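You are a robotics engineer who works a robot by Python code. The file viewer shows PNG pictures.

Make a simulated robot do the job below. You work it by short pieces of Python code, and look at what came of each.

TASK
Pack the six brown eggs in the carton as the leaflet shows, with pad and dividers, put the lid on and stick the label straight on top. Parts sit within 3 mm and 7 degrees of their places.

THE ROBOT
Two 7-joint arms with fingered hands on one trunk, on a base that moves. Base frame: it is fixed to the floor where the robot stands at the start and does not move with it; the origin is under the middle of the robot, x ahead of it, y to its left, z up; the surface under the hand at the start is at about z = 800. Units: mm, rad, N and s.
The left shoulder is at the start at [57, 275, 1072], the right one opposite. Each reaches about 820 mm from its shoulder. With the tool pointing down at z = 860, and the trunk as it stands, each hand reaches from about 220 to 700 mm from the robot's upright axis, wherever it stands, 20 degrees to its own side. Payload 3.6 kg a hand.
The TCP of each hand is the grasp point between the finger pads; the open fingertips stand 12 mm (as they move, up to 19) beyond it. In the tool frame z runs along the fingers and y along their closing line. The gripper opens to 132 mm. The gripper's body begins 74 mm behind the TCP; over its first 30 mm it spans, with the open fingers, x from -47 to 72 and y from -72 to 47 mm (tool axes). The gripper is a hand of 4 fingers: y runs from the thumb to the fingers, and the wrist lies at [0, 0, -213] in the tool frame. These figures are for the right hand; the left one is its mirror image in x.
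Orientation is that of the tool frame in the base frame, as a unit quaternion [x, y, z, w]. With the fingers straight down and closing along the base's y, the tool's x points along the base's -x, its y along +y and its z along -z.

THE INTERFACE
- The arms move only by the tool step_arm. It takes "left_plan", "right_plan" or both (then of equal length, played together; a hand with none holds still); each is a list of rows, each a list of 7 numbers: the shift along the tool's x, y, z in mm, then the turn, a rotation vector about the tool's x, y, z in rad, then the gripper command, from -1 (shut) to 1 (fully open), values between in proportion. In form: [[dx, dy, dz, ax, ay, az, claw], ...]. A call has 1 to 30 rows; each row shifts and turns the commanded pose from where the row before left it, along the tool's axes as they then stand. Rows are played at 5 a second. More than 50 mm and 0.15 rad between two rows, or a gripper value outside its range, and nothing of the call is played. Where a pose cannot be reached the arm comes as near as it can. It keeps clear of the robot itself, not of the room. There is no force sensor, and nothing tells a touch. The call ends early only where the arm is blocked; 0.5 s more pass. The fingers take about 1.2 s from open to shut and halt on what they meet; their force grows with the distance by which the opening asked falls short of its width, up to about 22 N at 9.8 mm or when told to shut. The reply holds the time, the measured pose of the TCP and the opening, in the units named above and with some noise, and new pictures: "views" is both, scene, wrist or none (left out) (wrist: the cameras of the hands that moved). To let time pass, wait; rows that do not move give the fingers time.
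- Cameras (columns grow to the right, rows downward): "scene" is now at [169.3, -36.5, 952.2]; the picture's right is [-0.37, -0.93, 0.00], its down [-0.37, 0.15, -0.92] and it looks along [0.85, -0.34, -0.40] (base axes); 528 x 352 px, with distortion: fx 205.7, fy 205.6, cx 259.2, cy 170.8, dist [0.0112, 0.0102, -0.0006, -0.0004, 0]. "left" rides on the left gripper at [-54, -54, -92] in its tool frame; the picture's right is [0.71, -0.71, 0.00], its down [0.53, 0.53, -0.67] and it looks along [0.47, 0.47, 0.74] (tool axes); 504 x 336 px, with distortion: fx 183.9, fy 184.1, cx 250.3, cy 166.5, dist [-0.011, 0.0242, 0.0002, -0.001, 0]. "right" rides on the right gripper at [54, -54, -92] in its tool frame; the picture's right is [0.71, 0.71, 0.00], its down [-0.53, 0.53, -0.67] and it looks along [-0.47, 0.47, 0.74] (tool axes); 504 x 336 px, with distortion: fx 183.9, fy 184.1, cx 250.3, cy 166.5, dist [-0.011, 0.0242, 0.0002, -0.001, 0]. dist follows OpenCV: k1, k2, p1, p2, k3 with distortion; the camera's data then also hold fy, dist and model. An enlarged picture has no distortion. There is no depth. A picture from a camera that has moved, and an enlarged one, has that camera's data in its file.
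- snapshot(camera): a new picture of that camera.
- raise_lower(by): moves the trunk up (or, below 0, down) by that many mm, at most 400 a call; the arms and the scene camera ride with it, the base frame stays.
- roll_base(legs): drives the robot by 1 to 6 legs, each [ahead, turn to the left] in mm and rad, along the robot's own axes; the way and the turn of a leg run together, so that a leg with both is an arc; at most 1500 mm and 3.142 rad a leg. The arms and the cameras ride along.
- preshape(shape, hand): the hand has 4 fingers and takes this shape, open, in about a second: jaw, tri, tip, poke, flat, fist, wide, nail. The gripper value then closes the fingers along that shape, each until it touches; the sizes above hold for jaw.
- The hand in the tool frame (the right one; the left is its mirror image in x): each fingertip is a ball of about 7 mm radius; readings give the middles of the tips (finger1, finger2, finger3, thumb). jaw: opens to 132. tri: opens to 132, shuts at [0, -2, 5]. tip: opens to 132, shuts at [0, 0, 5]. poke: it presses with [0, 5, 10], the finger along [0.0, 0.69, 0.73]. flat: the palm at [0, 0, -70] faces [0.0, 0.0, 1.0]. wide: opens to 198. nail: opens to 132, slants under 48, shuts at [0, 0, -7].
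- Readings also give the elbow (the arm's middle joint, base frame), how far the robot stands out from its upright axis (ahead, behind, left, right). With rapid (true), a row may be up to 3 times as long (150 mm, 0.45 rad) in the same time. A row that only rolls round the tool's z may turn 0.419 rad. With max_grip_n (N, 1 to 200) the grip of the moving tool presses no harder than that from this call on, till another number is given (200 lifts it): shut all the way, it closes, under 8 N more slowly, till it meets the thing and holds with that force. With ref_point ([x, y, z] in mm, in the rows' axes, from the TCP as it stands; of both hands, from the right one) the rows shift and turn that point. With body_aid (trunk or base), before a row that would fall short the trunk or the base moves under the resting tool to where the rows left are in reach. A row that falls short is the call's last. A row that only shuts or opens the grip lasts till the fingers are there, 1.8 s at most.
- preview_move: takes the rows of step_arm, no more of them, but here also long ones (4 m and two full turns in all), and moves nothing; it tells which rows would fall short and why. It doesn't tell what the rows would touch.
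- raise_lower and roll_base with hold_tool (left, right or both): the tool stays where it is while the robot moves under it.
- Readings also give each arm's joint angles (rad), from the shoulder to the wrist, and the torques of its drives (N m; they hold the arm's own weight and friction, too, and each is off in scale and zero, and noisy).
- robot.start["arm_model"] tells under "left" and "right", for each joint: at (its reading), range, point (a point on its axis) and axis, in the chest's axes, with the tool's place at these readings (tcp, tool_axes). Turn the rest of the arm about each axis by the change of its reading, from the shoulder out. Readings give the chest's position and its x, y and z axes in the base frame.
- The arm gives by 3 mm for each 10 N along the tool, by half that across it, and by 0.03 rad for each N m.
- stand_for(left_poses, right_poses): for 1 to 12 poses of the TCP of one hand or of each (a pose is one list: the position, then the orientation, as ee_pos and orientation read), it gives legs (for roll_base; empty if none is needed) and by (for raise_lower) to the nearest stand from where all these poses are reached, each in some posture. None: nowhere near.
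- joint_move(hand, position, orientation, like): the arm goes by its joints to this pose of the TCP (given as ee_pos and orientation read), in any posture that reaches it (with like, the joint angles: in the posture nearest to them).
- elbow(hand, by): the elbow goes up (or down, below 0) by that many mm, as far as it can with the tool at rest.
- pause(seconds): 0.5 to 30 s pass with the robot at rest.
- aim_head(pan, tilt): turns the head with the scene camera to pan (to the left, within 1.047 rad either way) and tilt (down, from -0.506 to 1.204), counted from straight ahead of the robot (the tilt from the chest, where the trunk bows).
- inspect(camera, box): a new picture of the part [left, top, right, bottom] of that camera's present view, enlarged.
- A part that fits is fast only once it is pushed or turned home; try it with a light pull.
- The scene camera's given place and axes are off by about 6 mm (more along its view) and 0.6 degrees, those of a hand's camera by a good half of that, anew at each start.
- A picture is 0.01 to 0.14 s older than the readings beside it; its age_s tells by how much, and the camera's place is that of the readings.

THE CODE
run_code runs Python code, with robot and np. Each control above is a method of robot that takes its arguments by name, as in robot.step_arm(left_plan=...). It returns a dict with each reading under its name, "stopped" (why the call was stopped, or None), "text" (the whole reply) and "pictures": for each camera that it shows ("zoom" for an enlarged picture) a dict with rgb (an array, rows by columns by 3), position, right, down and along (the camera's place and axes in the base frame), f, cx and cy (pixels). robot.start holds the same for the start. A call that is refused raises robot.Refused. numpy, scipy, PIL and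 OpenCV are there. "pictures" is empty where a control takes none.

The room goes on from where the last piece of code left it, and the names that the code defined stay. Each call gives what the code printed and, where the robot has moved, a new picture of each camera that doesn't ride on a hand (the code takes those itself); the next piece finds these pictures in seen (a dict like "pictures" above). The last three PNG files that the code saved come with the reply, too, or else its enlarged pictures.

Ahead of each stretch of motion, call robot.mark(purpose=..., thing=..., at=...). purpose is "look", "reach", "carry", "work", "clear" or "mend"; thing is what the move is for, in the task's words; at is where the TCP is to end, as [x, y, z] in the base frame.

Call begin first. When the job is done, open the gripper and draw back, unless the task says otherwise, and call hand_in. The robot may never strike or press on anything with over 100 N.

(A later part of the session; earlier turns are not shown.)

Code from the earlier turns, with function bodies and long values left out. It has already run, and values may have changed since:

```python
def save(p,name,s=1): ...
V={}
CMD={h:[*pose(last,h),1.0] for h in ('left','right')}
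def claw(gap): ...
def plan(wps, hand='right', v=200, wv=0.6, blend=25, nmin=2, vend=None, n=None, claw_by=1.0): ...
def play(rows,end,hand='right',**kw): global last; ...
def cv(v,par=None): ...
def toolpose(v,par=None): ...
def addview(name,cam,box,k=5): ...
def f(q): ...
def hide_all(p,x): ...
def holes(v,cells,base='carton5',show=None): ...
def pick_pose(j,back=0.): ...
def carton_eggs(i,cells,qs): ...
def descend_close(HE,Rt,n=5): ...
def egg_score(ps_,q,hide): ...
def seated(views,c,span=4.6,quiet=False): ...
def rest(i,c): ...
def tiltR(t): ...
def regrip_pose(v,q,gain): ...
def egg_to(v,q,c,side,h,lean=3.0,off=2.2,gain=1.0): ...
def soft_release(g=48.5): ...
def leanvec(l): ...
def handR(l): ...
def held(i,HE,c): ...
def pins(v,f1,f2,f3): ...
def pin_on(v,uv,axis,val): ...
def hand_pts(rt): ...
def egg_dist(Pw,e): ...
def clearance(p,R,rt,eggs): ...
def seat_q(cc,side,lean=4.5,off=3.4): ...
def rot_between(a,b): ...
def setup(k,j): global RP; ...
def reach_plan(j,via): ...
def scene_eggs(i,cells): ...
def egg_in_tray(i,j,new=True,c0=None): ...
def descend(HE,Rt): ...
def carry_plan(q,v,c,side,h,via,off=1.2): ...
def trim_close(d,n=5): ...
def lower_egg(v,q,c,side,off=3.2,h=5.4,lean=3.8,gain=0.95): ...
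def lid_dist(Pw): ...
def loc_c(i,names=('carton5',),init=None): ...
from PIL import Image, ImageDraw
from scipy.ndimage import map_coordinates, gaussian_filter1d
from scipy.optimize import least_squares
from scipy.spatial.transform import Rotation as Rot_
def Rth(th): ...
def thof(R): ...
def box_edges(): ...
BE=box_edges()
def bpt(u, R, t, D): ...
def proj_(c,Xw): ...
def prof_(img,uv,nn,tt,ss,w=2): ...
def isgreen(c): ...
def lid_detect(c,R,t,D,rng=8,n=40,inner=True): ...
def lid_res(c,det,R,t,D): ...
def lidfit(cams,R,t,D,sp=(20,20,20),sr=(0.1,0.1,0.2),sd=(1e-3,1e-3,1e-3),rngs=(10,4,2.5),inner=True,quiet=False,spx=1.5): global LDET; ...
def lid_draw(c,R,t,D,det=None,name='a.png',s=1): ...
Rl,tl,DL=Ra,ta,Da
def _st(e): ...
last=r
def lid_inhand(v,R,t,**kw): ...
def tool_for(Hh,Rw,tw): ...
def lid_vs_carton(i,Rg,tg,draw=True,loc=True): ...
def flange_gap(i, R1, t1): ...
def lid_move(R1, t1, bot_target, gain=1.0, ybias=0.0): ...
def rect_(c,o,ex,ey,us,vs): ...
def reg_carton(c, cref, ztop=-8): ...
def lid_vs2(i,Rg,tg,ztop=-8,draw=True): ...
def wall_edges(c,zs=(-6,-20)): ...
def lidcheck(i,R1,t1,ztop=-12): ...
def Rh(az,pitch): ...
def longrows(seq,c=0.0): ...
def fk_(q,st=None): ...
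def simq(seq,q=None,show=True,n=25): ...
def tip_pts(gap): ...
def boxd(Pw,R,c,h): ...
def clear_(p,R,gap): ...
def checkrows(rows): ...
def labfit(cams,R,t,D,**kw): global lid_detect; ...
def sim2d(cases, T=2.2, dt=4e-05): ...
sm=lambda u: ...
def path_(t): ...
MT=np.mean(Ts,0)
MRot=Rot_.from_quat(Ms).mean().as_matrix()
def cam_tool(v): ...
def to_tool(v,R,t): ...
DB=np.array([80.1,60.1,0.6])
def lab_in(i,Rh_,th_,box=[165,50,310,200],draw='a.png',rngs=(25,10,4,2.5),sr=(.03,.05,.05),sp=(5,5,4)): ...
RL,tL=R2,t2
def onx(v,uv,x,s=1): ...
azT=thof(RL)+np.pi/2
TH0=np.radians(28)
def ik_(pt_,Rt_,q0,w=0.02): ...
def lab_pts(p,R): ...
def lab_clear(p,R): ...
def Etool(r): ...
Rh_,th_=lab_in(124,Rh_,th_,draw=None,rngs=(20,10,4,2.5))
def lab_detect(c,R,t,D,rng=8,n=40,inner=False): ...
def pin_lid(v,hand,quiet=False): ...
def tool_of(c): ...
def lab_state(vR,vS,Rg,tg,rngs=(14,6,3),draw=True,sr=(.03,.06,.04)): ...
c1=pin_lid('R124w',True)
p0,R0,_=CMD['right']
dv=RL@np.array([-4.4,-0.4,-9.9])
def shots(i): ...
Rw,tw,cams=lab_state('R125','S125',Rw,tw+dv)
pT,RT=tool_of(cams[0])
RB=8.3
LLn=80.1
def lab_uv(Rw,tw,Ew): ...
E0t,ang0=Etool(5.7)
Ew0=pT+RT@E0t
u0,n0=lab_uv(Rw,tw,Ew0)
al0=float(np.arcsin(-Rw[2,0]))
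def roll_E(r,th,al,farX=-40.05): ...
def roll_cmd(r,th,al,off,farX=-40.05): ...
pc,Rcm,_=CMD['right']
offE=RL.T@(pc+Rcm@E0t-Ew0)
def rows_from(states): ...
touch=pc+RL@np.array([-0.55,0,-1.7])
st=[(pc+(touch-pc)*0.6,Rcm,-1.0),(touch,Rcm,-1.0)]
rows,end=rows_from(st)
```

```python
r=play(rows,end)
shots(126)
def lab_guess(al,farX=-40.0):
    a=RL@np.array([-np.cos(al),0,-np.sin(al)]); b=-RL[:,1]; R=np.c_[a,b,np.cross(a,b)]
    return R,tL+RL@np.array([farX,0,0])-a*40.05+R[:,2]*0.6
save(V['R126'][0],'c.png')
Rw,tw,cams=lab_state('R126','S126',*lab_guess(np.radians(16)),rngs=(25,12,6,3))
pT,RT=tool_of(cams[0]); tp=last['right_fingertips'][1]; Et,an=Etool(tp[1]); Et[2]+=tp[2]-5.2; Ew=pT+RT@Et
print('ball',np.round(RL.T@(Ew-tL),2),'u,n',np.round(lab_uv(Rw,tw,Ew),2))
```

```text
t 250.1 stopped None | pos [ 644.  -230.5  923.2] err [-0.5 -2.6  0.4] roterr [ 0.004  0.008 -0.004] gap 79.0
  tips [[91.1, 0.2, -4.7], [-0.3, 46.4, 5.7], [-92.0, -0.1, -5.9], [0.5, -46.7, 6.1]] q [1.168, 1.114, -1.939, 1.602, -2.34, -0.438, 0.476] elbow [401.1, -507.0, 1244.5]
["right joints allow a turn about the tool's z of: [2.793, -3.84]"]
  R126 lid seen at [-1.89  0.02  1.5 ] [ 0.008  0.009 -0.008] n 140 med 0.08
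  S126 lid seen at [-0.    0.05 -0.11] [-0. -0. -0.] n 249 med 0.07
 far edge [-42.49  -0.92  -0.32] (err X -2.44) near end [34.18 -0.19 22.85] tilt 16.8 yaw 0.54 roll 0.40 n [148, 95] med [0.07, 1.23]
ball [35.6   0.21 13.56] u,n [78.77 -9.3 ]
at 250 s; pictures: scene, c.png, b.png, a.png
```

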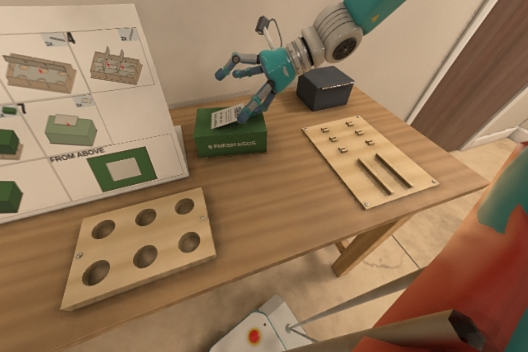

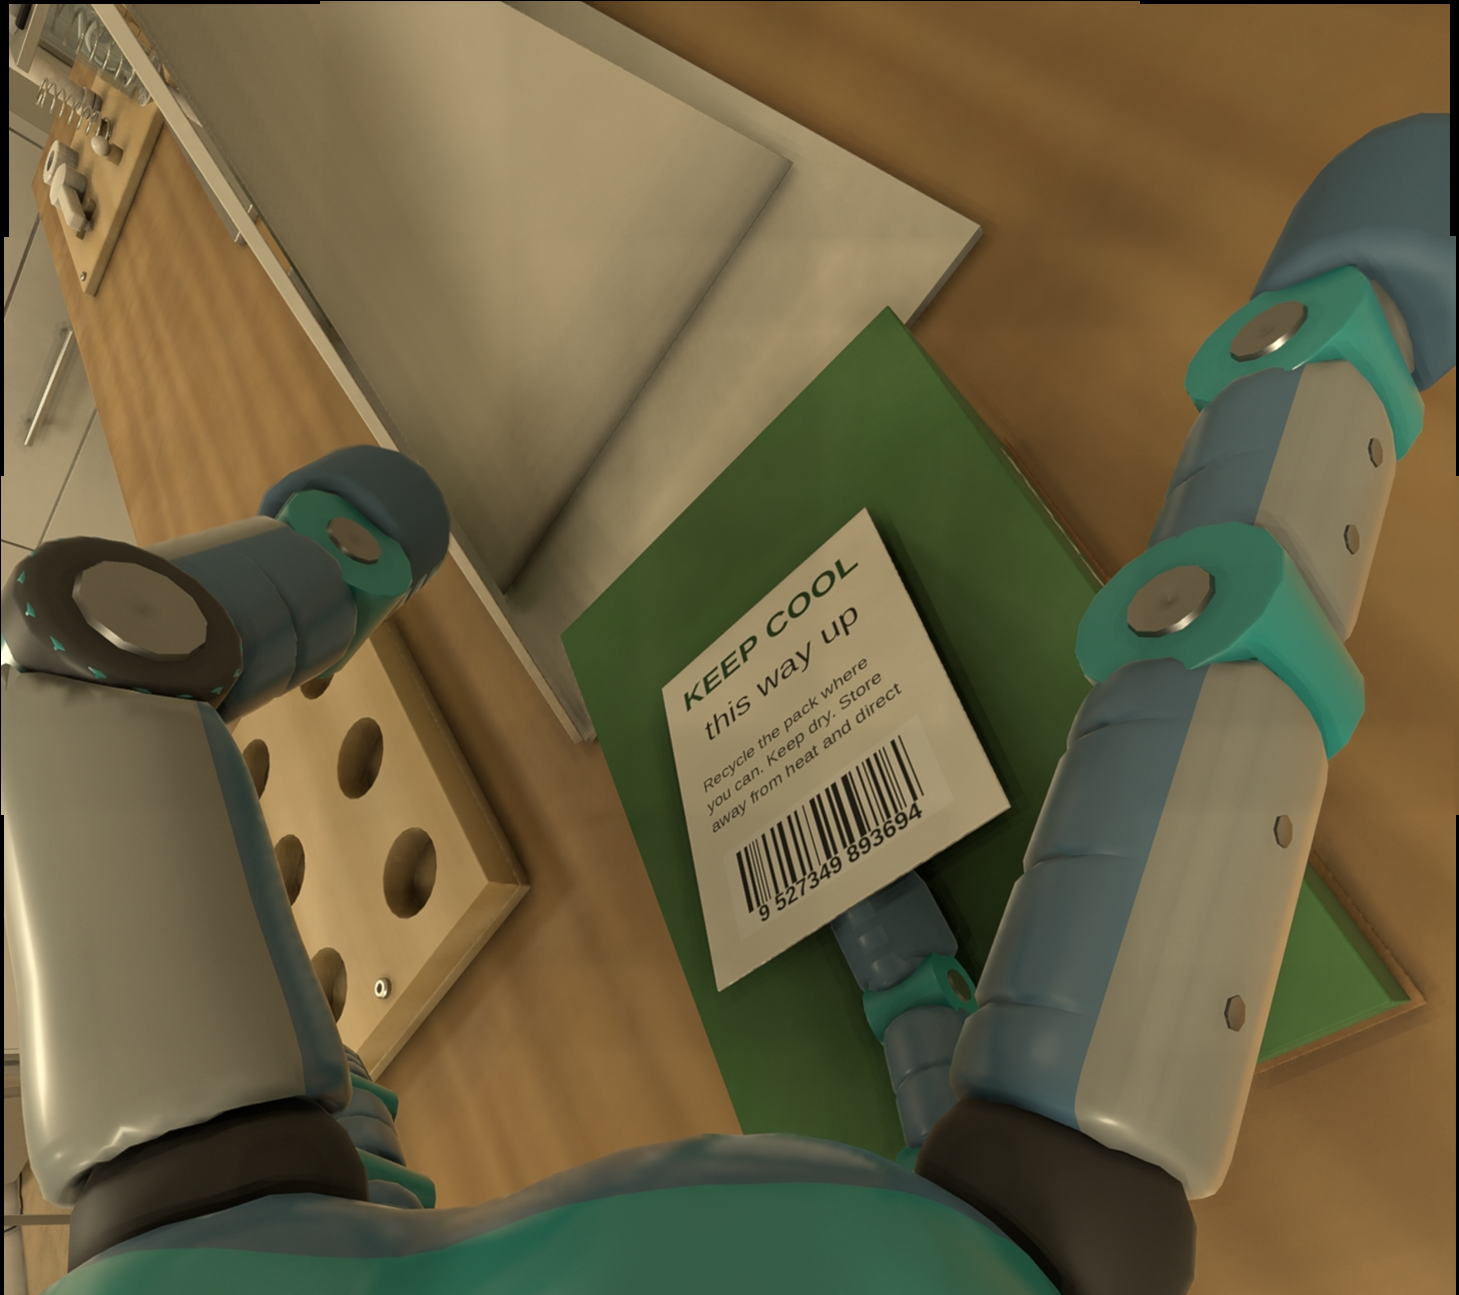

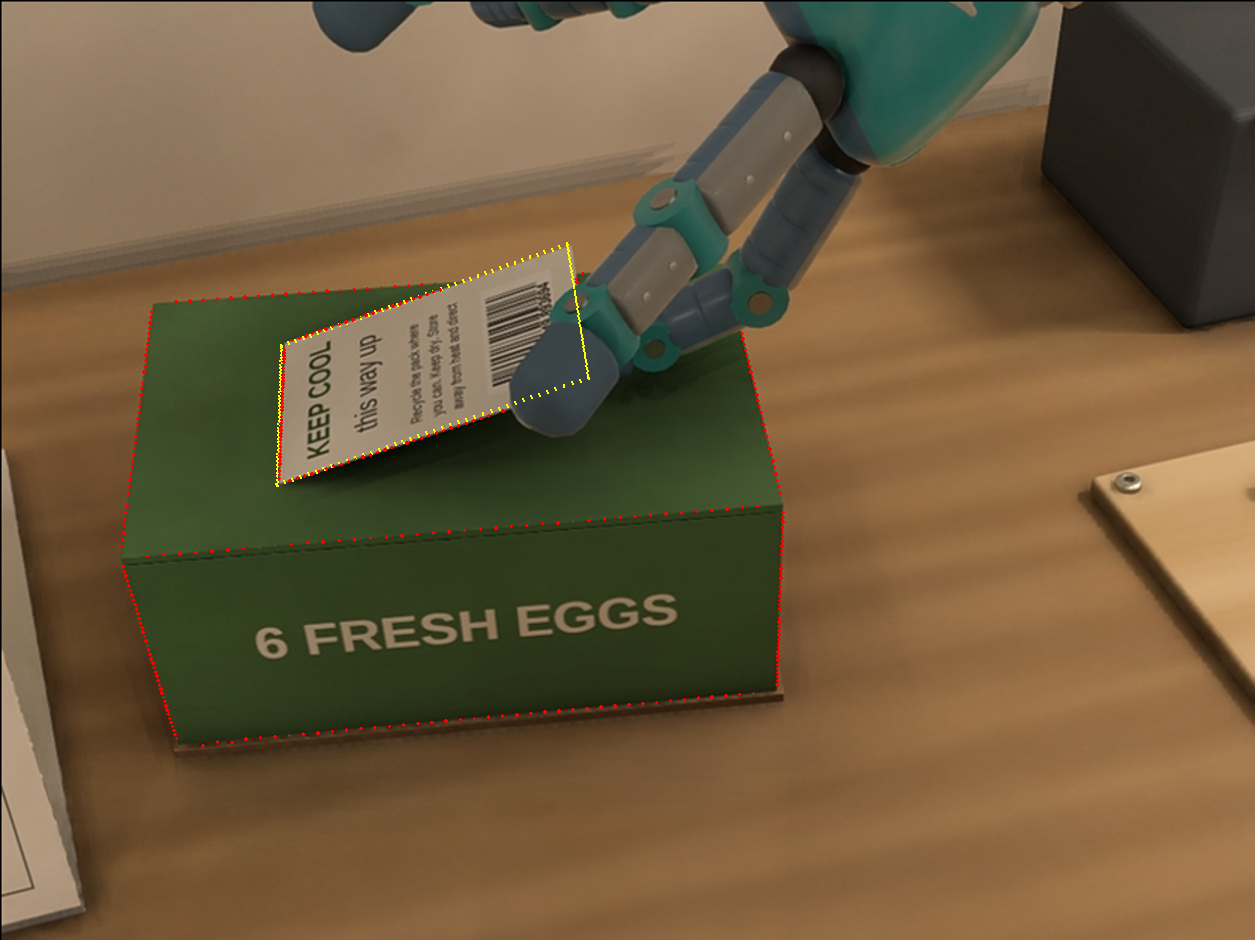

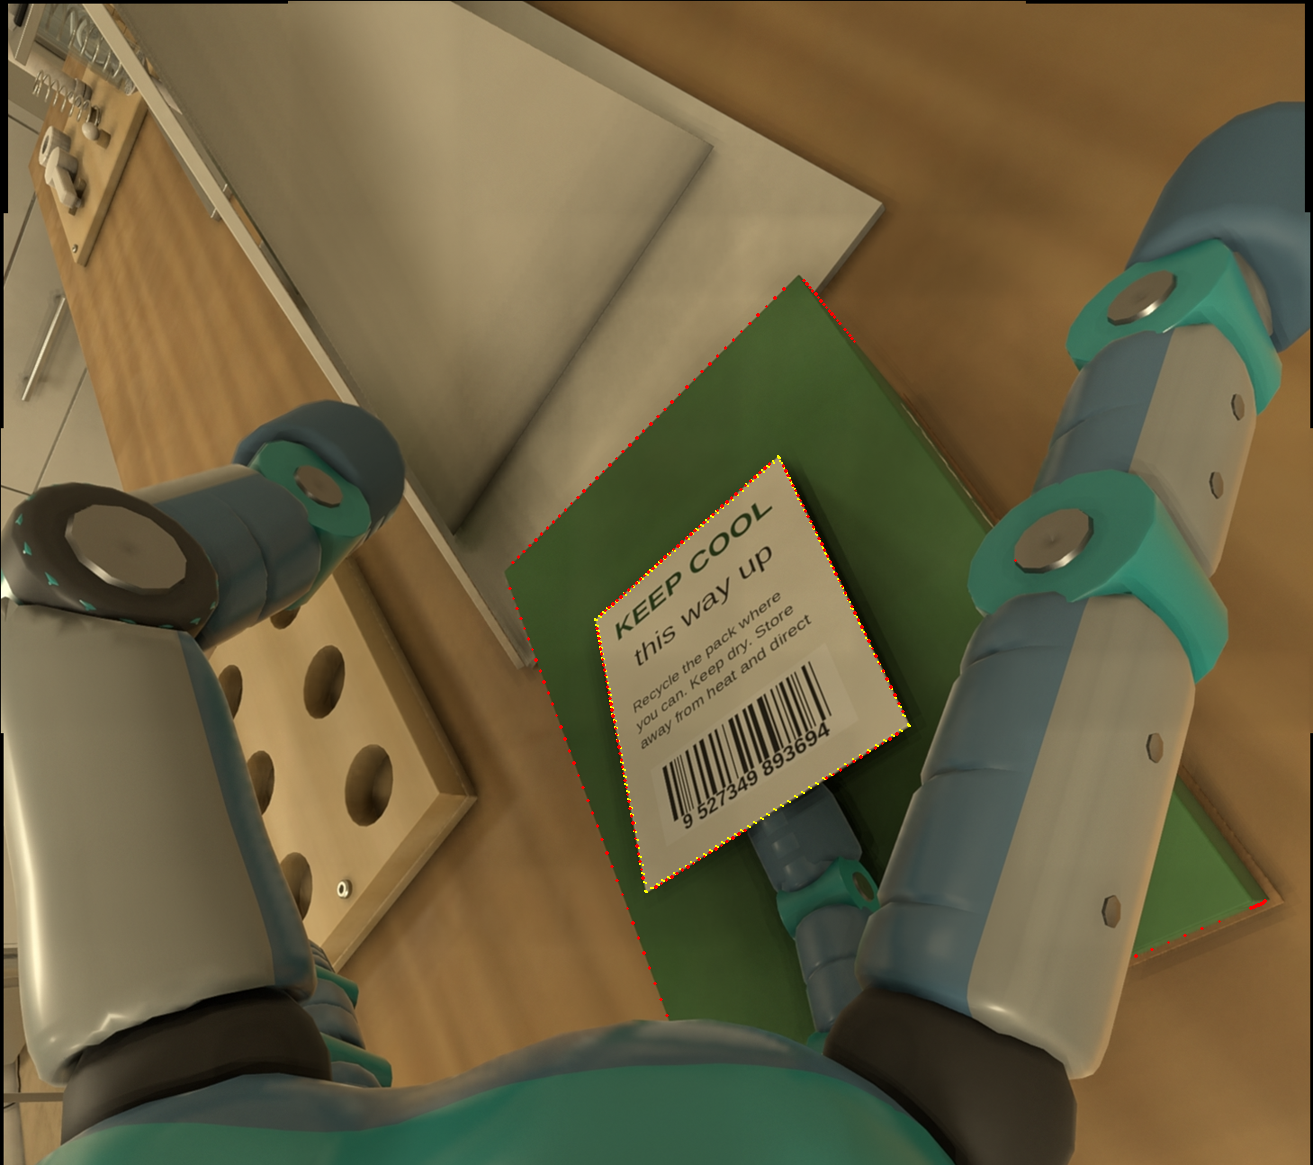

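```python
def lab_rest(cs,x0,free_len=False):
    # label with its far edge on the lid: unknowns farX, farY, yaw, tilt
    def mk(x):
        Rz=Rot_.from_rotvec([0,0,x[2]]).as_matrix(); a=RL@Rz@np.array([-np.cos(x[3]),0,-np.sin(x[3])]); b=-RL@Rz[:,1]; R=np.c_[a,b,np.cross(a,b)]
        D=DB+np.array([x[4],x[5],0]); return R,tL+RL@np.array([x[0],x[1],0])-a*D[0]/2+R[:,2]*0.6,D
    x=np.r_[x0,0,0]; sd=2.0 if free_len else 1e-3
    for rg in(10,5,3):
        dets=[lab_detect(c,*mk(x),rng=rg) for c in cs]
        s=least_squares(lambda y:np.r_[np.concatenate([lid_res(c,d,*mk(y)) for c,d in zip(cs,dets)]),y[4:]/sd,(y[:4]-np.array(x0))/[5,5,.1,.05]],x,loss='soft_l1',f_scale=0.4); x=s.x
    print(' far X %.2f Y %.2f yaw %.2f tilt %.2f size'%(x[0],x[1],np.degrees(x[2]),np.degrees(x[3])),np.round(mk(x)[2][:2],2),'n',[len(d) for d in dets],'med %.2f'%np.median(np.abs(s.fun)))
    return x,mk(x)
x0=[-42,-0.5,0,np.radians(16.8)]
lab_rest([cams[1]],x0); lab_rest([cams[1]],x0,True); lab_rest([cams[0]],x0); lab_rest([cams[0]],x0,True); lab_rest(cams,x0,True)
addview('S126b','scene',[180,75,320,180],6); addview('R126b','right',[110,0,400,260],5)
cb=[pin_lid('R126b',True),pin_lid('S126b',False)]; lab_rest([cb[1]],x0); lab_rest([cb[0]],x0); print(V['S126b'][0]['st']['t'])
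```

```text
far X -41.75 Y -0.59 yaw -0.09 tilt 16.37 size [80.1 60.1] n [94] med 0.15
 far X -41.75 Y -0.57 yaw 0.05 tilt 16.16 size [79.87 59.62] n [96] med 0.04
 far X -42.27 Y -0.70 yaw 0.46 tilt 16.94 size [80.1 60.1] n [148] med 0.25
 far X -42.25 Y -0.80 yaw 0.33 tilt 16.52 size [79.65 60.32] n [148] med 0.13
 far X -42.14 Y -0.83 yaw 0.30 tilt 16.42 size [79.43 60.35] n [148, 97] med 0.32
  R126b lid seen at [-1.9   0.01  1.5 ] [ 0.008  0.009 -0.009] n 135 med 0.08
  S126b lid seen at [-0.    0.05 -0.1 ] [-0. -0. -0.] n 249 med 0.06
 far X -41.75 Y -0.59 yaw -0.09 tilt 16.35 size [80.1 60.1] n [95] med 0.17
 far X -42.27 Y -0.71 yaw 0.46 tilt 16.94 size [80.1 60.1] n [148] med 0.26
250.1
at 250 s; pictures: 2926_zoom.png, 2927_zoom.png, 2928_zoom.png
```

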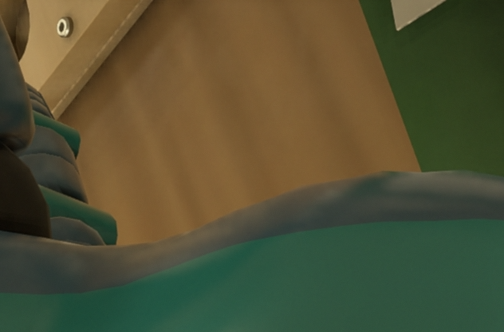

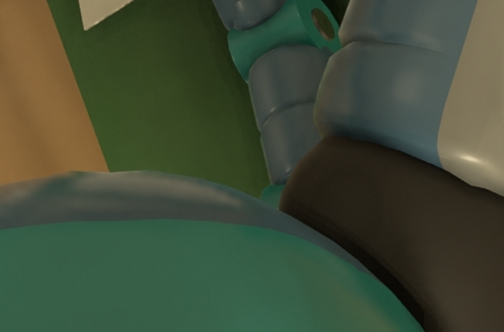

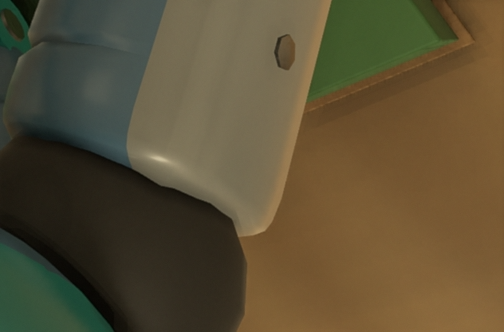

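```python
p0,R0,_=CMD['right']; rows,end=plan([(p0+RL@np.array([2.3,0.2,0]),None,None)],n=3); r=play(rows,end)
def rest_state(i,x0):
    shots(i); cs=[pin_lid('R%d'%i,True,True),pin_lid('S%d'%i,False,True)]
    xs,_=lab_rest([cs[1]],x0); xh,(Rw,tw,_)=lab_rest([cs[0]],x0)
    pT,RT=tool_of(cs[0]); tp=last['right_fingertips'][1]; Et,an=Etool(tp[1]); Et[2]+=tp[2]-5.2; Ew=pT+RT@Et
    print(' ball',np.round(RL.T@(Ew-tL),2),'u,n',np.round(lab_uv(Rw,tw,Ew),2),'pitch %.1f'%np.degrees(np.arcsin(-RT[2,2])))
    save(V['R%d'%i][0],'a.png',0.8); save(V['S%d'%i][0],'b.png',1.3)
    return xs,xh,Ew,Et,cs
xs,xh,Ew,Et,cs=rest_state(127,[-41,-0.6,0,np.radians(16.4)])
```

```text
t 251.2 stopped None | pos [ 642.6 -231.4  924.6] err [-1.  -1.4  1.8] roterr [ 0.004  0.008 -0.004] gap 80.7
  tips [[89.6, 0.3, -4.1], [-0.5, 46.5, 6.7], [-92.0, -0.1, -5.9], [0.0, -47.1, 5.8]] q [1.169, 1.119, -1.943, 1.606, -2.342, -0.442, 0.478] elbow [404.4, -507.7, 1247.2]
["right joints allow a turn about the tool's z of: [2.793, -3.84]"]
 far X -41.19 Y -0.53 yaw 0.20 tilt 16.19 size [80.1 60.1] n [95] med 0.17
 far X -41.38 Y -1.07 yaw 0.39 tilt 16.28 size [80.1 60.1] n [150] med 0.22
 ball [36.68 -0.23 13.01] u,n [78.59 -9.39] pitch 28.0
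at 251 s; pictures: scene, a.png, b.png
```

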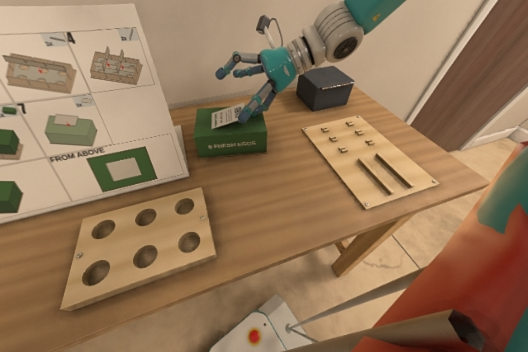

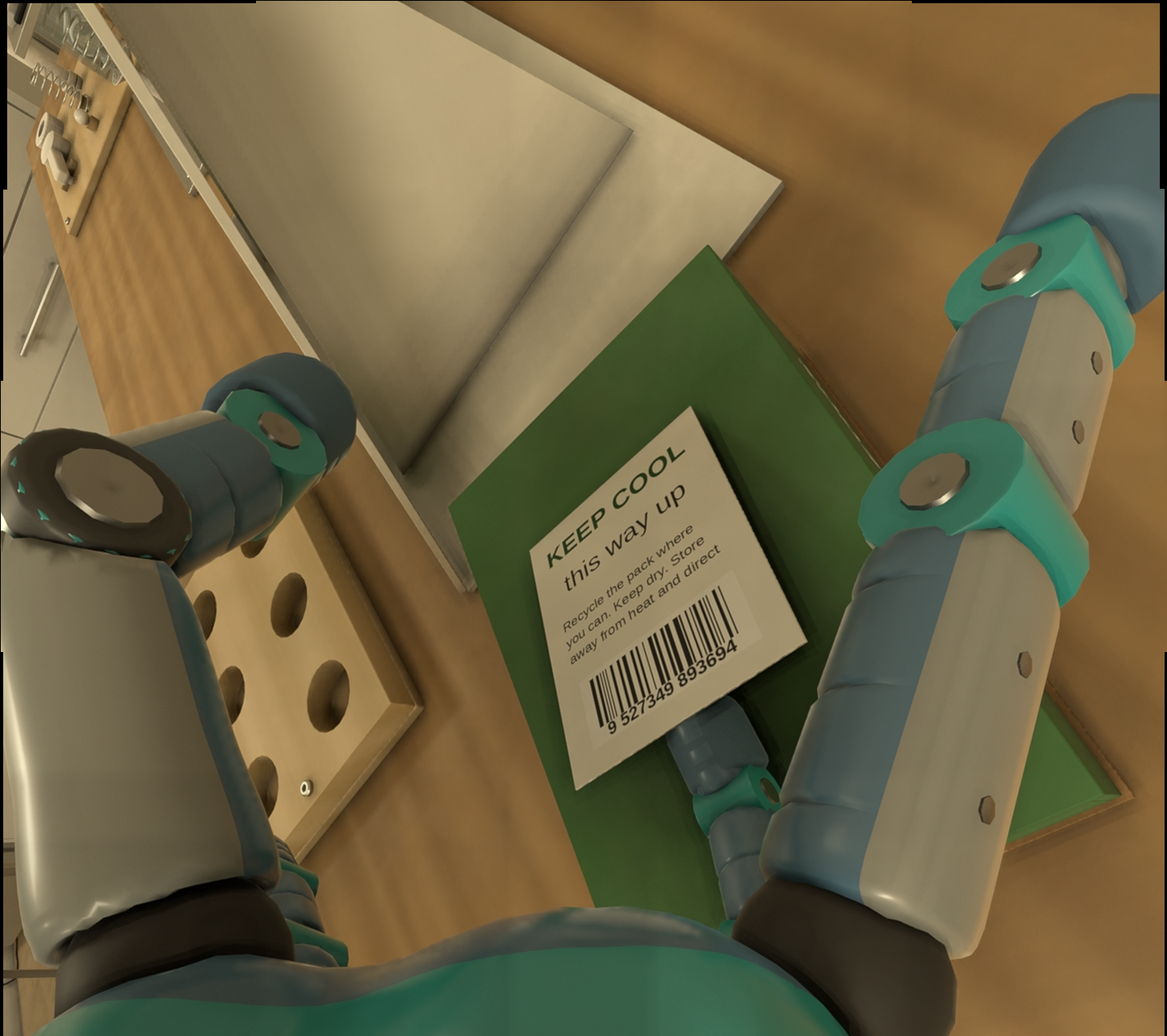

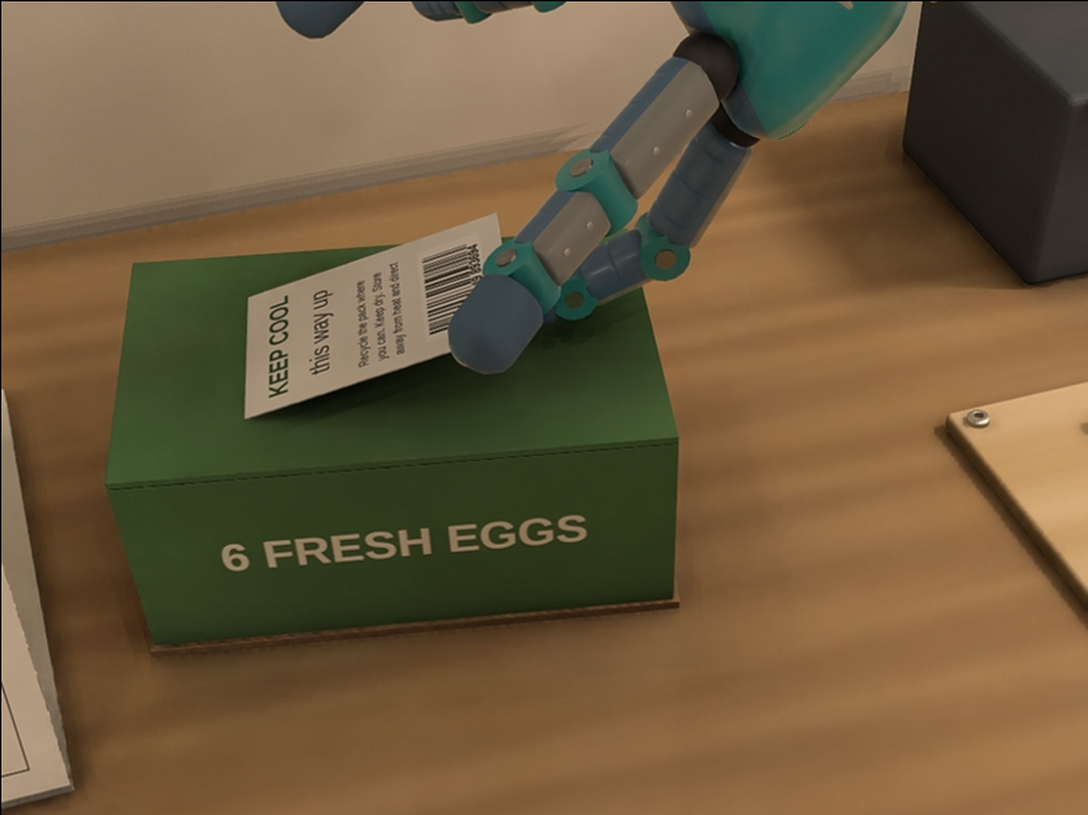

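```python
def roll_rows(Cw,Ew_,al_a,al_b,dth,dragX,dY,n,lead=2):
    p0,R0,c0=CMD['right']
    pT,RT=tool_of(cs[0]); Cc=p0+R0@(RT.T@(Cw-pT))     # the label's end, in commanded coordinates
    st=[]; w=np.r_[np.zeros(lead-1),np.cumsum(np.sin(np.linspace(0,np.pi,n+2)[1:-1])**0.7)]; w/=w[-1]
    for k,s in enumerate(w):
        al=al_a+(al_b-al_a)*s; dg=min(1,(k+1)/lead)
        d=RL@np.array([79.8*(np.cos(al)-np.cos(al_a))+dragX*dg,dY*dg,79.8*(np.sin(al)-np.sin(al_a))])
        M=Rot_.from_rotvec(-R0[:,0]*dth*s).as_matrix()
        st.append((Cc+d+M@(p0-Cc),M@R0,c0))
    Ee=RL.T@(Cw+d+M@(Ew_-Cw)-tL); print('ball ends at',np.round(Ee,1),'pitch %.1f'%np.degrees(np.arcsin(-st[-1][1][2,2])))
    return rows_from(st)
def end_pt(x): return tL+RL@np.array([x[0]+79.8*np.cos(x[3]),x[1]+79.8*np.sin(x[2]),79.8*np.sin(x[3])])
xm=(xs+xh)/2
rows,end=roll_rows(end_pt(xm),Ew,xm[3],np.radians(14.3),np.radians(23),1.8,0.5,7); print(np.round(rows,2))
print(robot.preview_move(right_plan=rows)['text'][:200]); print(np.round(clear_(end[0]-RL@offE,end[1],80)))
```

```text
ball ends at [42.7  0.3 11.7] pitch 51.0
[[ 0.25  0.42 -0.79  0.    0.    0.    0.21]
 [ 0.25  0.5   0.76 -0.04  0.    0.    0.21]
 [-0.    0.14  2.41 -0.06 -0.    0.    0.21]
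 [-0.    0.18  2.94 -0.07  0.   -0.    0.21]
 [-0.    0.18  3.14 -0.07 -0.    0.    0.21]
 [-0.    0.15  3.01 -0.07  0.    0.    0.21]
 [-0.    0.1   2.52 -0.06 -0.   -0.    0.21]
 [-0.    0.04  1.65 -0.04  0.   -0.    0.21]]
every row is in reach
right fingertips at the last pose, as now bent (base frame): [[726.0, -266.0, 915.0], [633.0, -251.0, 878.0], [564.0, -183.0, 917.0], [667.0, -186.0, 937.0]]
[  6. 170.  80.  55.]
at 251 s; pictures: scene
```

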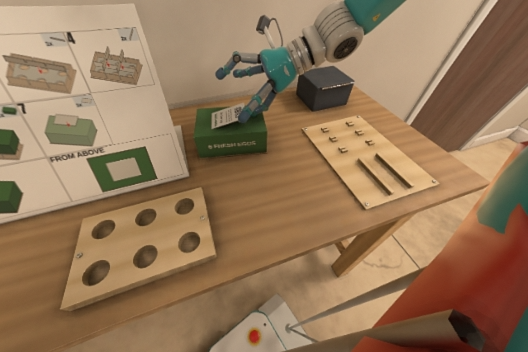

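```python
r=play(rows,end)
xs,xh,Ew,Et,cs=rest_state(128,[-39.6,-0.4,0,np.radians(14.3)])
```

```text
t 253.1 stopped None | pos [ 647.7 -221.3  912.7] err [-1.6 -1.   1.1] roterr [ 0.004  0.    -0.001] gap 80.8
  tips [[89.6, 0.3, -4.1], [-0.5, 46.5, 6.7], [-92.0, -0.1, -5.9], [0.0, -47.1, 5.8]] q [1.571, 0.932, -2.33, 1.658, -2.367, -0.183, 0.789] elbow [458.7, -438.9, 1318.9]
["right joints allow a turn about the tool's z of: [2.618, -4.189]"]
 far X -39.15 Y -0.48 yaw 6.08 tilt -4.11 size [80.1 60.1] n [57] med 0.14
 far X -39.23 Y -1.23 yaw 0.06 tilt -0.50 size [80.1 60.1] n [89] med 0.15
 ball [41.93 -0.11 11.85] u,n [81.05 12.55] pitch 50.8
at 253 s; pictures: scene, a.png, b.png
```

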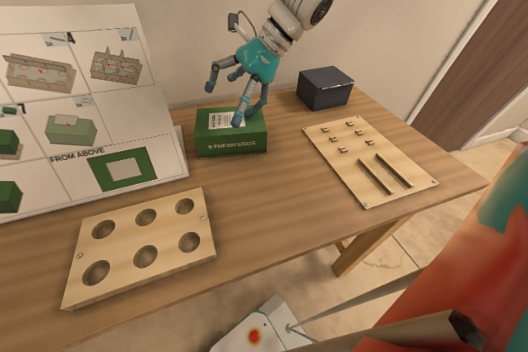

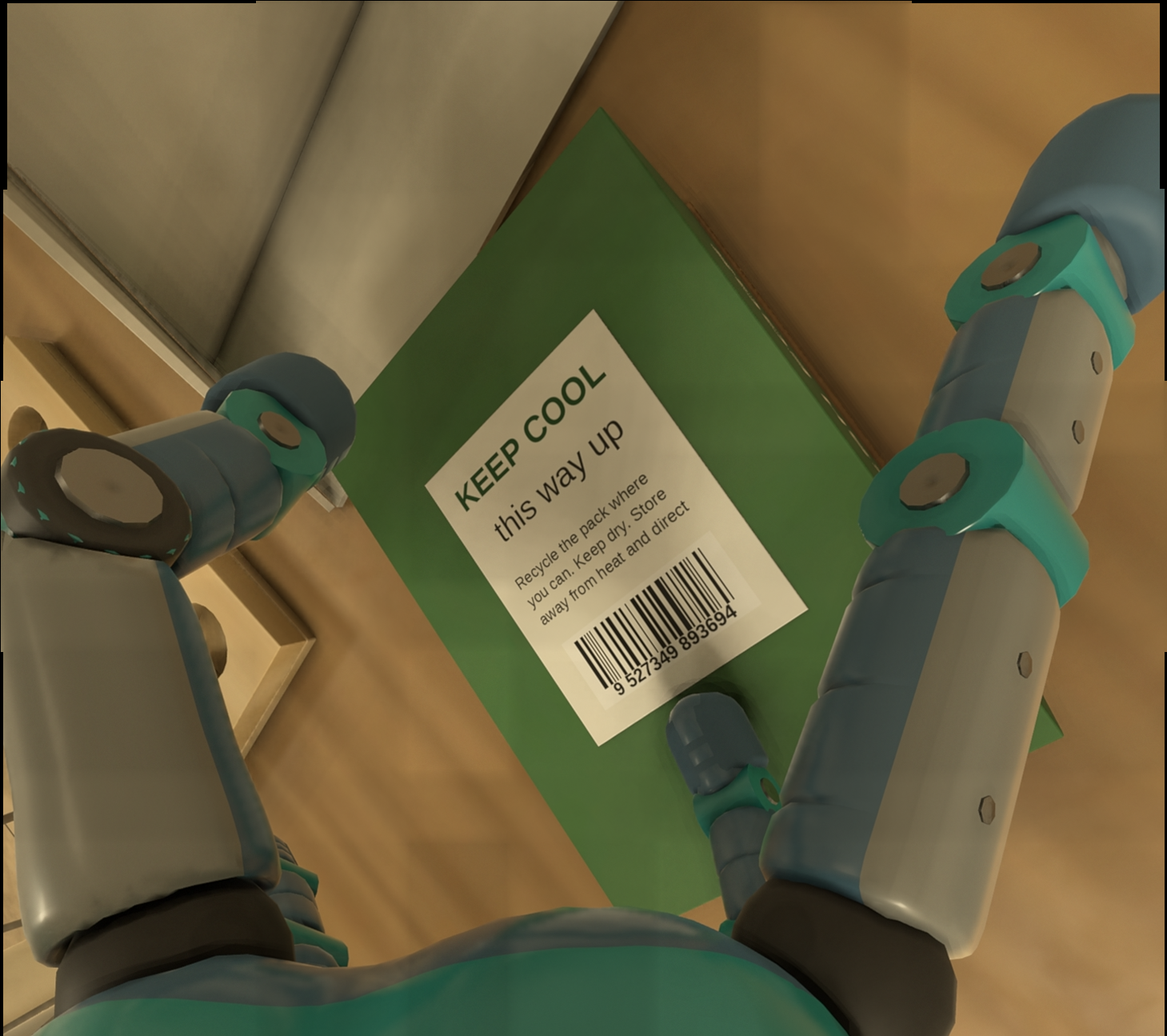

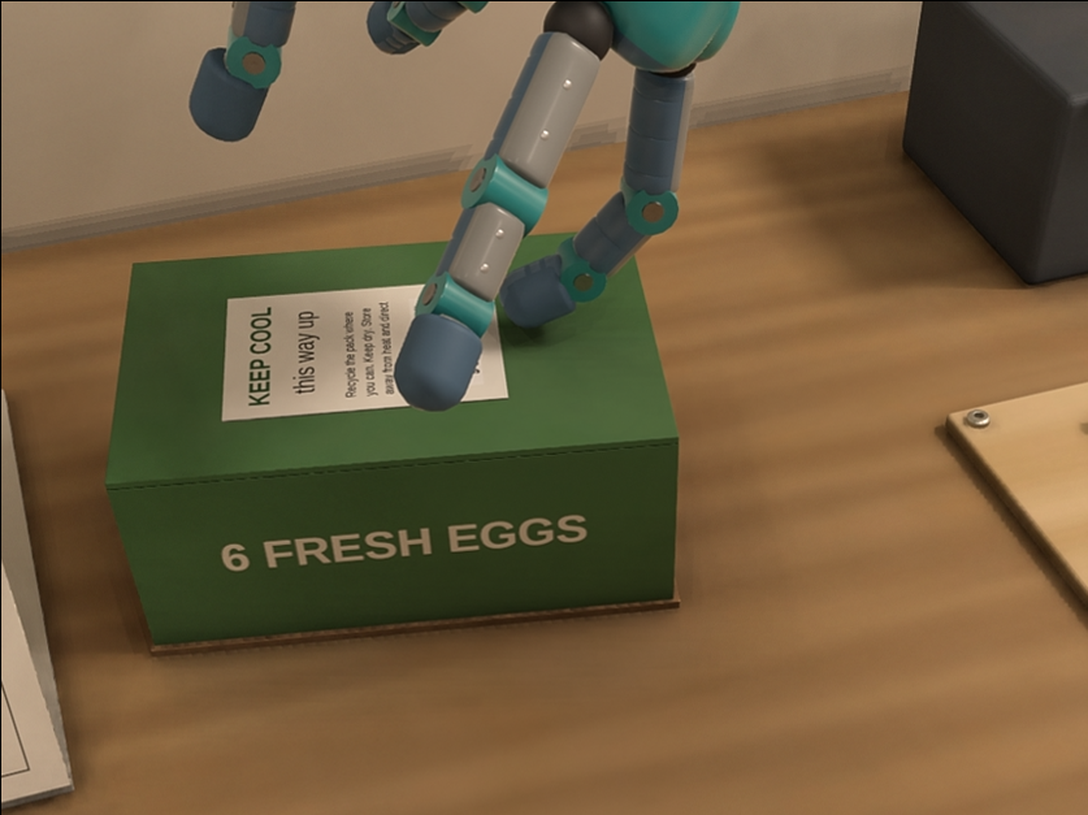

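```python
def lab_flat(cs,draw='a.png'):
    us=np.arange(-85,85,0.1); vs=np.arange(60,-60,-0.1); ims=[]; out=[]
    for c in cs:
        a=rect_(c,tL+np.array([0,0,0.6]),RL[:,0],RL[:,1],us,vs); ims.append(a)
        m=(a[...,0]>a[...,1])&(a[...,2]>0.5*a[...,0])&(a[...,0]>80); m[np.abs(vs)>48]=0; m[:,np.abs(us)>72]=0
        col=m[np.abs(vs)<28].mean(0); xs_=us[col>0.5]; x0=xs_.min()+40 if len(xs_) else 0
        R,t=lab_guess(0.0,x0-40)
        R,t,D=labfit([c],R,t,DB,sp=(4,4,1e-3),sr=(1e-5,1e-5,.1),sd=(1,1,1e-4),rngs=(22,10,4,3),quiet=True)
        d=RL.T@(t-tL); a_=RL.T@R[:,0]; yaw=np.degrees(np.arctan2(-a_[1],-a_[0])); out.append([d[0],d[1],yaw])
        print(' label centre X %.2f Y %.2f yaw %.2f size'%(d[0],d[1],yaw),np.round(D[:2],2),'n',len(LDET[0]),'med %.2f'%np.median(np.abs(lid_res(c,LDET[0],R,t,D))))
    if draw:
        im=Image.fromarray(np.clip(np.vstack(ims)*1.2,0,255).astype(np.uint8)); d=ImageDraw.Draw(im)
        for k in range(len(ims)):
            d.rectangle([450,300+1200*k,1250,900+1200*k],outline=(255,0,0),width=2); d.rectangle([850-778,600-536+1200*k,850+778,600+536+1200*k],outline=(255,255,0),width=2)
        im.resize((im.width//2,im.height//2),Image.LANCZOS).save(draw)
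    return np.array(out)
LF=lab_flat(cs)
```

```text
label centre X -7.59 Y -1.08 yaw 0.21 size [80.05 59.95] n 160 med 0.02
 label centre X -7.55 Y -0.42 yaw 0.24 size [79.99 59.3 ] n 132 med 0.04
at 253 s; pictures: a.png
```

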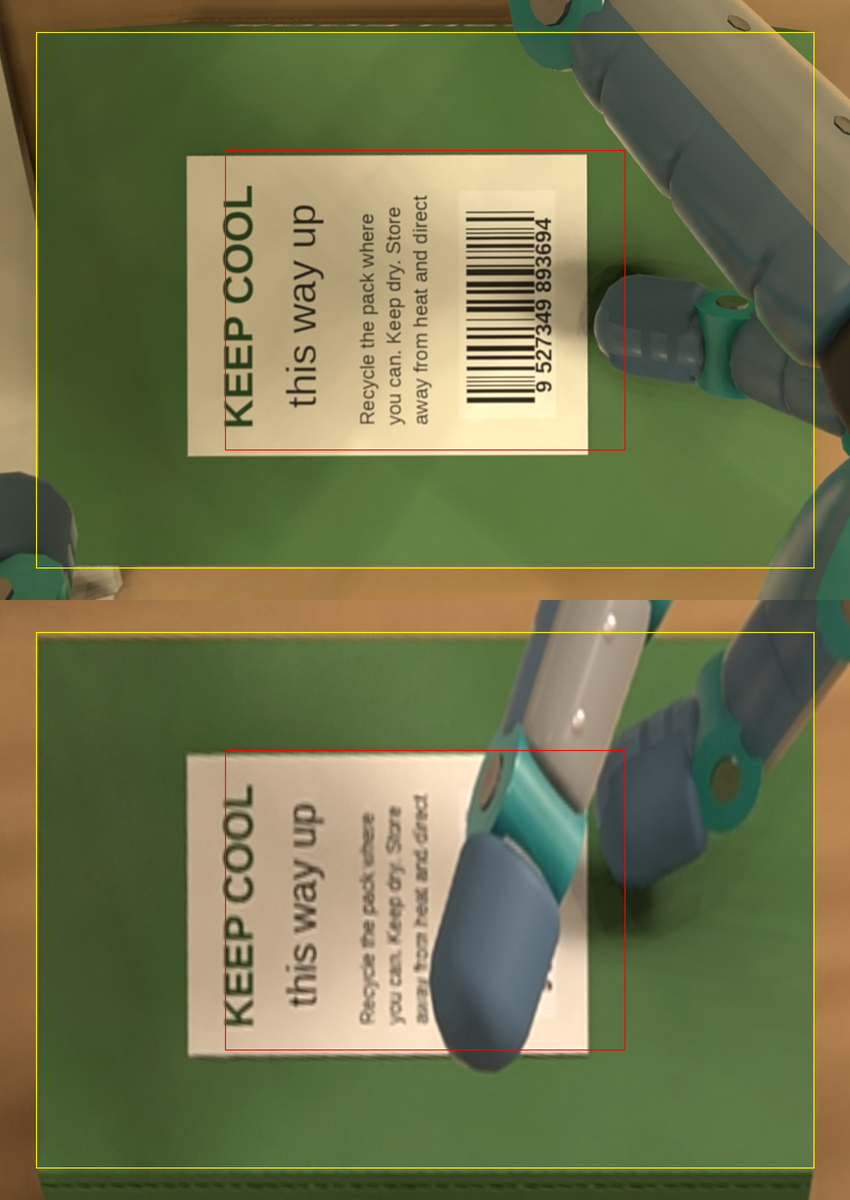

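```python
def ball_state(c):
    pT,RT=tool_of(c); tp=last['right_fingertips'][1]; Et,an=Etool(tp[1]); Et[2]+=tp[2]-5.2; Et[0]=tp[0]; Ew=pT+RT@Et
    pc,Rcm,_=CMD['right']; return RL.T@(Ew-tL),Et,RL.T@(pc+Rcm@Et-Ew)
Eb,Et,offE=ball_state(cs[0]); print(Eb,Et,offE)
def ball_cmd(E,pit,gp):
    R=Rh(azT,np.radians(pit)); Et=Etool(gp/2+7)[0]; Et[2]+=0.5
    return tL+RL@(np.array(E,float)+offE)-R@Et,R,claw(gp)
for pit,gp in((51,60),(54,55),(57,50)):
    q,S,c_=ball_cmd([-55,-0.8,11.5],pit,gp); T=tip_pts(gp); Pw=T[:,:3]@S.T+q-RL@offE
    wps=[ball_cmd([36,-0.3,23],51,74),ball_cmd([-50,-0.8,23],pit,gp),(q,S,c_)]
    rows,end=plan(wps,v=110,blend=10)
    print(pit,gp,np.round(clear_(q-RL@offE,S,gp)),'leftmost',np.round(((Pw-tL)@RL)[:,0].min()),len(rows),robot.preview_move(right_plan=[list(map(float,x)) for x in rows])['text'][:160].split('\n')[0])
    simq([(w[0],w[1]) for w in wps])
```

```text
[41.931 -0.608 11.848] [-0.5   49.086  8.419] [-3.699  2.425 -0.335]
51 60 [  5. 226.  20.  54.] leftmost -114.0 8 every row is in reach
[ 1.6   0.92 -2.35  1.66 -2.36 -0.19  0.81] min|q6| 0.18 elbow [ 461. -435. 1325.] wrist [ 589. -335. 1086.]
[ 1.63  0.69 -2.34  1.49 -2.3  -0.18  0.93] min|q6| 0.17 elbow [ 491. -370. 1315.] wrist [ 626. -264. 1082.]
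[ 1.6   0.66 -2.33  1.45 -2.3  -0.18  0.93] min|q6| 0.18 elbow [ 494. -365. 1304.] wrist [ 628. -259. 1070.]
54 55 [  5. 234.  20.  54.] leftmost -112.0 8 every row is in reach
[ 1.6   0.92 -2.35  1.66 -2.36 -0.19  0.81] min|q6| 0.18 elbow [ 461. -435. 1325.] wrist [ 589. -335. 1086.]
[ 1.68  0.63 -2.42  1.48 -2.29 -0.2   0.99] min|q6| 0.17 elbow [ 496. -350. 1324.] wrist [ 630. -256. 1085.]
[ 1.65  0.6  -2.41  1.44 -2.29 -0.2   0.99] min|q6| 0.20 elbow [ 498. -345. 1313.] wrist [ 632. -252. 1074.]
57 50 [  5. 242.  21.  54.] leftmost -110.0 8 every row is in reach
[ 1.6   0.92 -2.35  1.66 -2.36 -0.19  0.81] min|q6| 0.18 elbow [ 461. -435. 1325.] wrist [ 589. -335. 1086.]
[ 1.72  0.56 -2.5   1.46 -2.28 -0.22  1.06] min|q6| 0.18 elbow [ 499. -329. 1333.] wrist [ 634. -249. 1089.]
[ 1.69  0.54 -2.49  1.42 -2.28 -0.22  1.06] min|q6| 0.22 elbow [ 501. -325. 1321.] wrist [ 636. -244. 1078.]
at 253 s; pictures: scene
```

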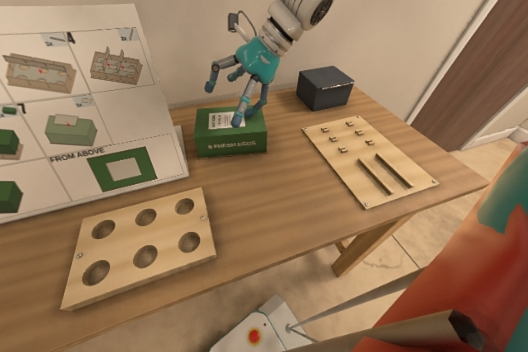

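```python
PIT,GP=54,55
wps=[ball_cmd([36,-0.3,23],51,74),ball_cmd([-50,-0.8,23],PIT,GP),ball_cmd([-55,-0.8,12.0],PIT,GP)]
rows,end=plan(wps,v=110,blend=10); print(np.round(np.array(rows)[:,6]*66+66,1))
robot.mark(purpose='mend',thing='label',at=[float(x) for x in end[0]])
r=play(rows,end)
def flat_state(i):
    addview('R%d'%i,'right',[130,20,400,280],5); addview('S%d'%i,'scene',[180,75,320,180],6)
    cs=[pin_lid('R%d'%i,True),pin_lid('S%d'%i,False,True)]
    LF=lab_flat(cs,draw='c.png'); Eb,Et,off=ball_state(cs[0]); print(' ball',np.round(Eb,2),'off',np.round(off,2),'torques',last['right_joint torques'])
    save(V['R%d'%i][0],'a.png',0.8); save(V['S%d'%i][0],'b.png',1.3)
    return cs,LF,Eb,off
cs,LF,Eb,off2=flat_state(129)
```

```text
[75.5 70.9 67.1 63.4 59.6 55.9 55.  55. ]
t 255.8 stopped None | pos [ 688.9 -142.8  904.2] err [-1.  -2.   1.9] roterr [0.002 0.009 0.002] gap 54.1
  tips [[92.8, 0.4, -5.9], [0.0, 34.8, 5.8], [-89.3, 0.9, -3.5], [0.4, -33.4, 4.5]] q [1.665, 0.606, -2.428, 1.459, -2.26, -0.208, 0.97] elbow [498.1, -345.5, 1319.1]
["right joints allow a turn about the tool's z of: [2.269, -4.363]"]
  R129 lid seen at [-1.4  -0.12  0.81] [ 0.002  0.001 -0.003] n 69 med 0.09
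 label centre X -7.34 Y -1.04 yaw 0.28 size [80.06 59.96] n 71 med 0.03
 label centre X -7.51 Y -0.43 yaw 0.23 size [79.95 59.25] n 134 med 0.02
 ball [-53.34  -0.25  13.35] off [-5.16  1.87 -1.94] torques [14.07, 2.99, 3.36, -1.2, 0.1, -0.24, -0.07]
at 256 s; pictures: scene, c.png, a.png, b.png
```

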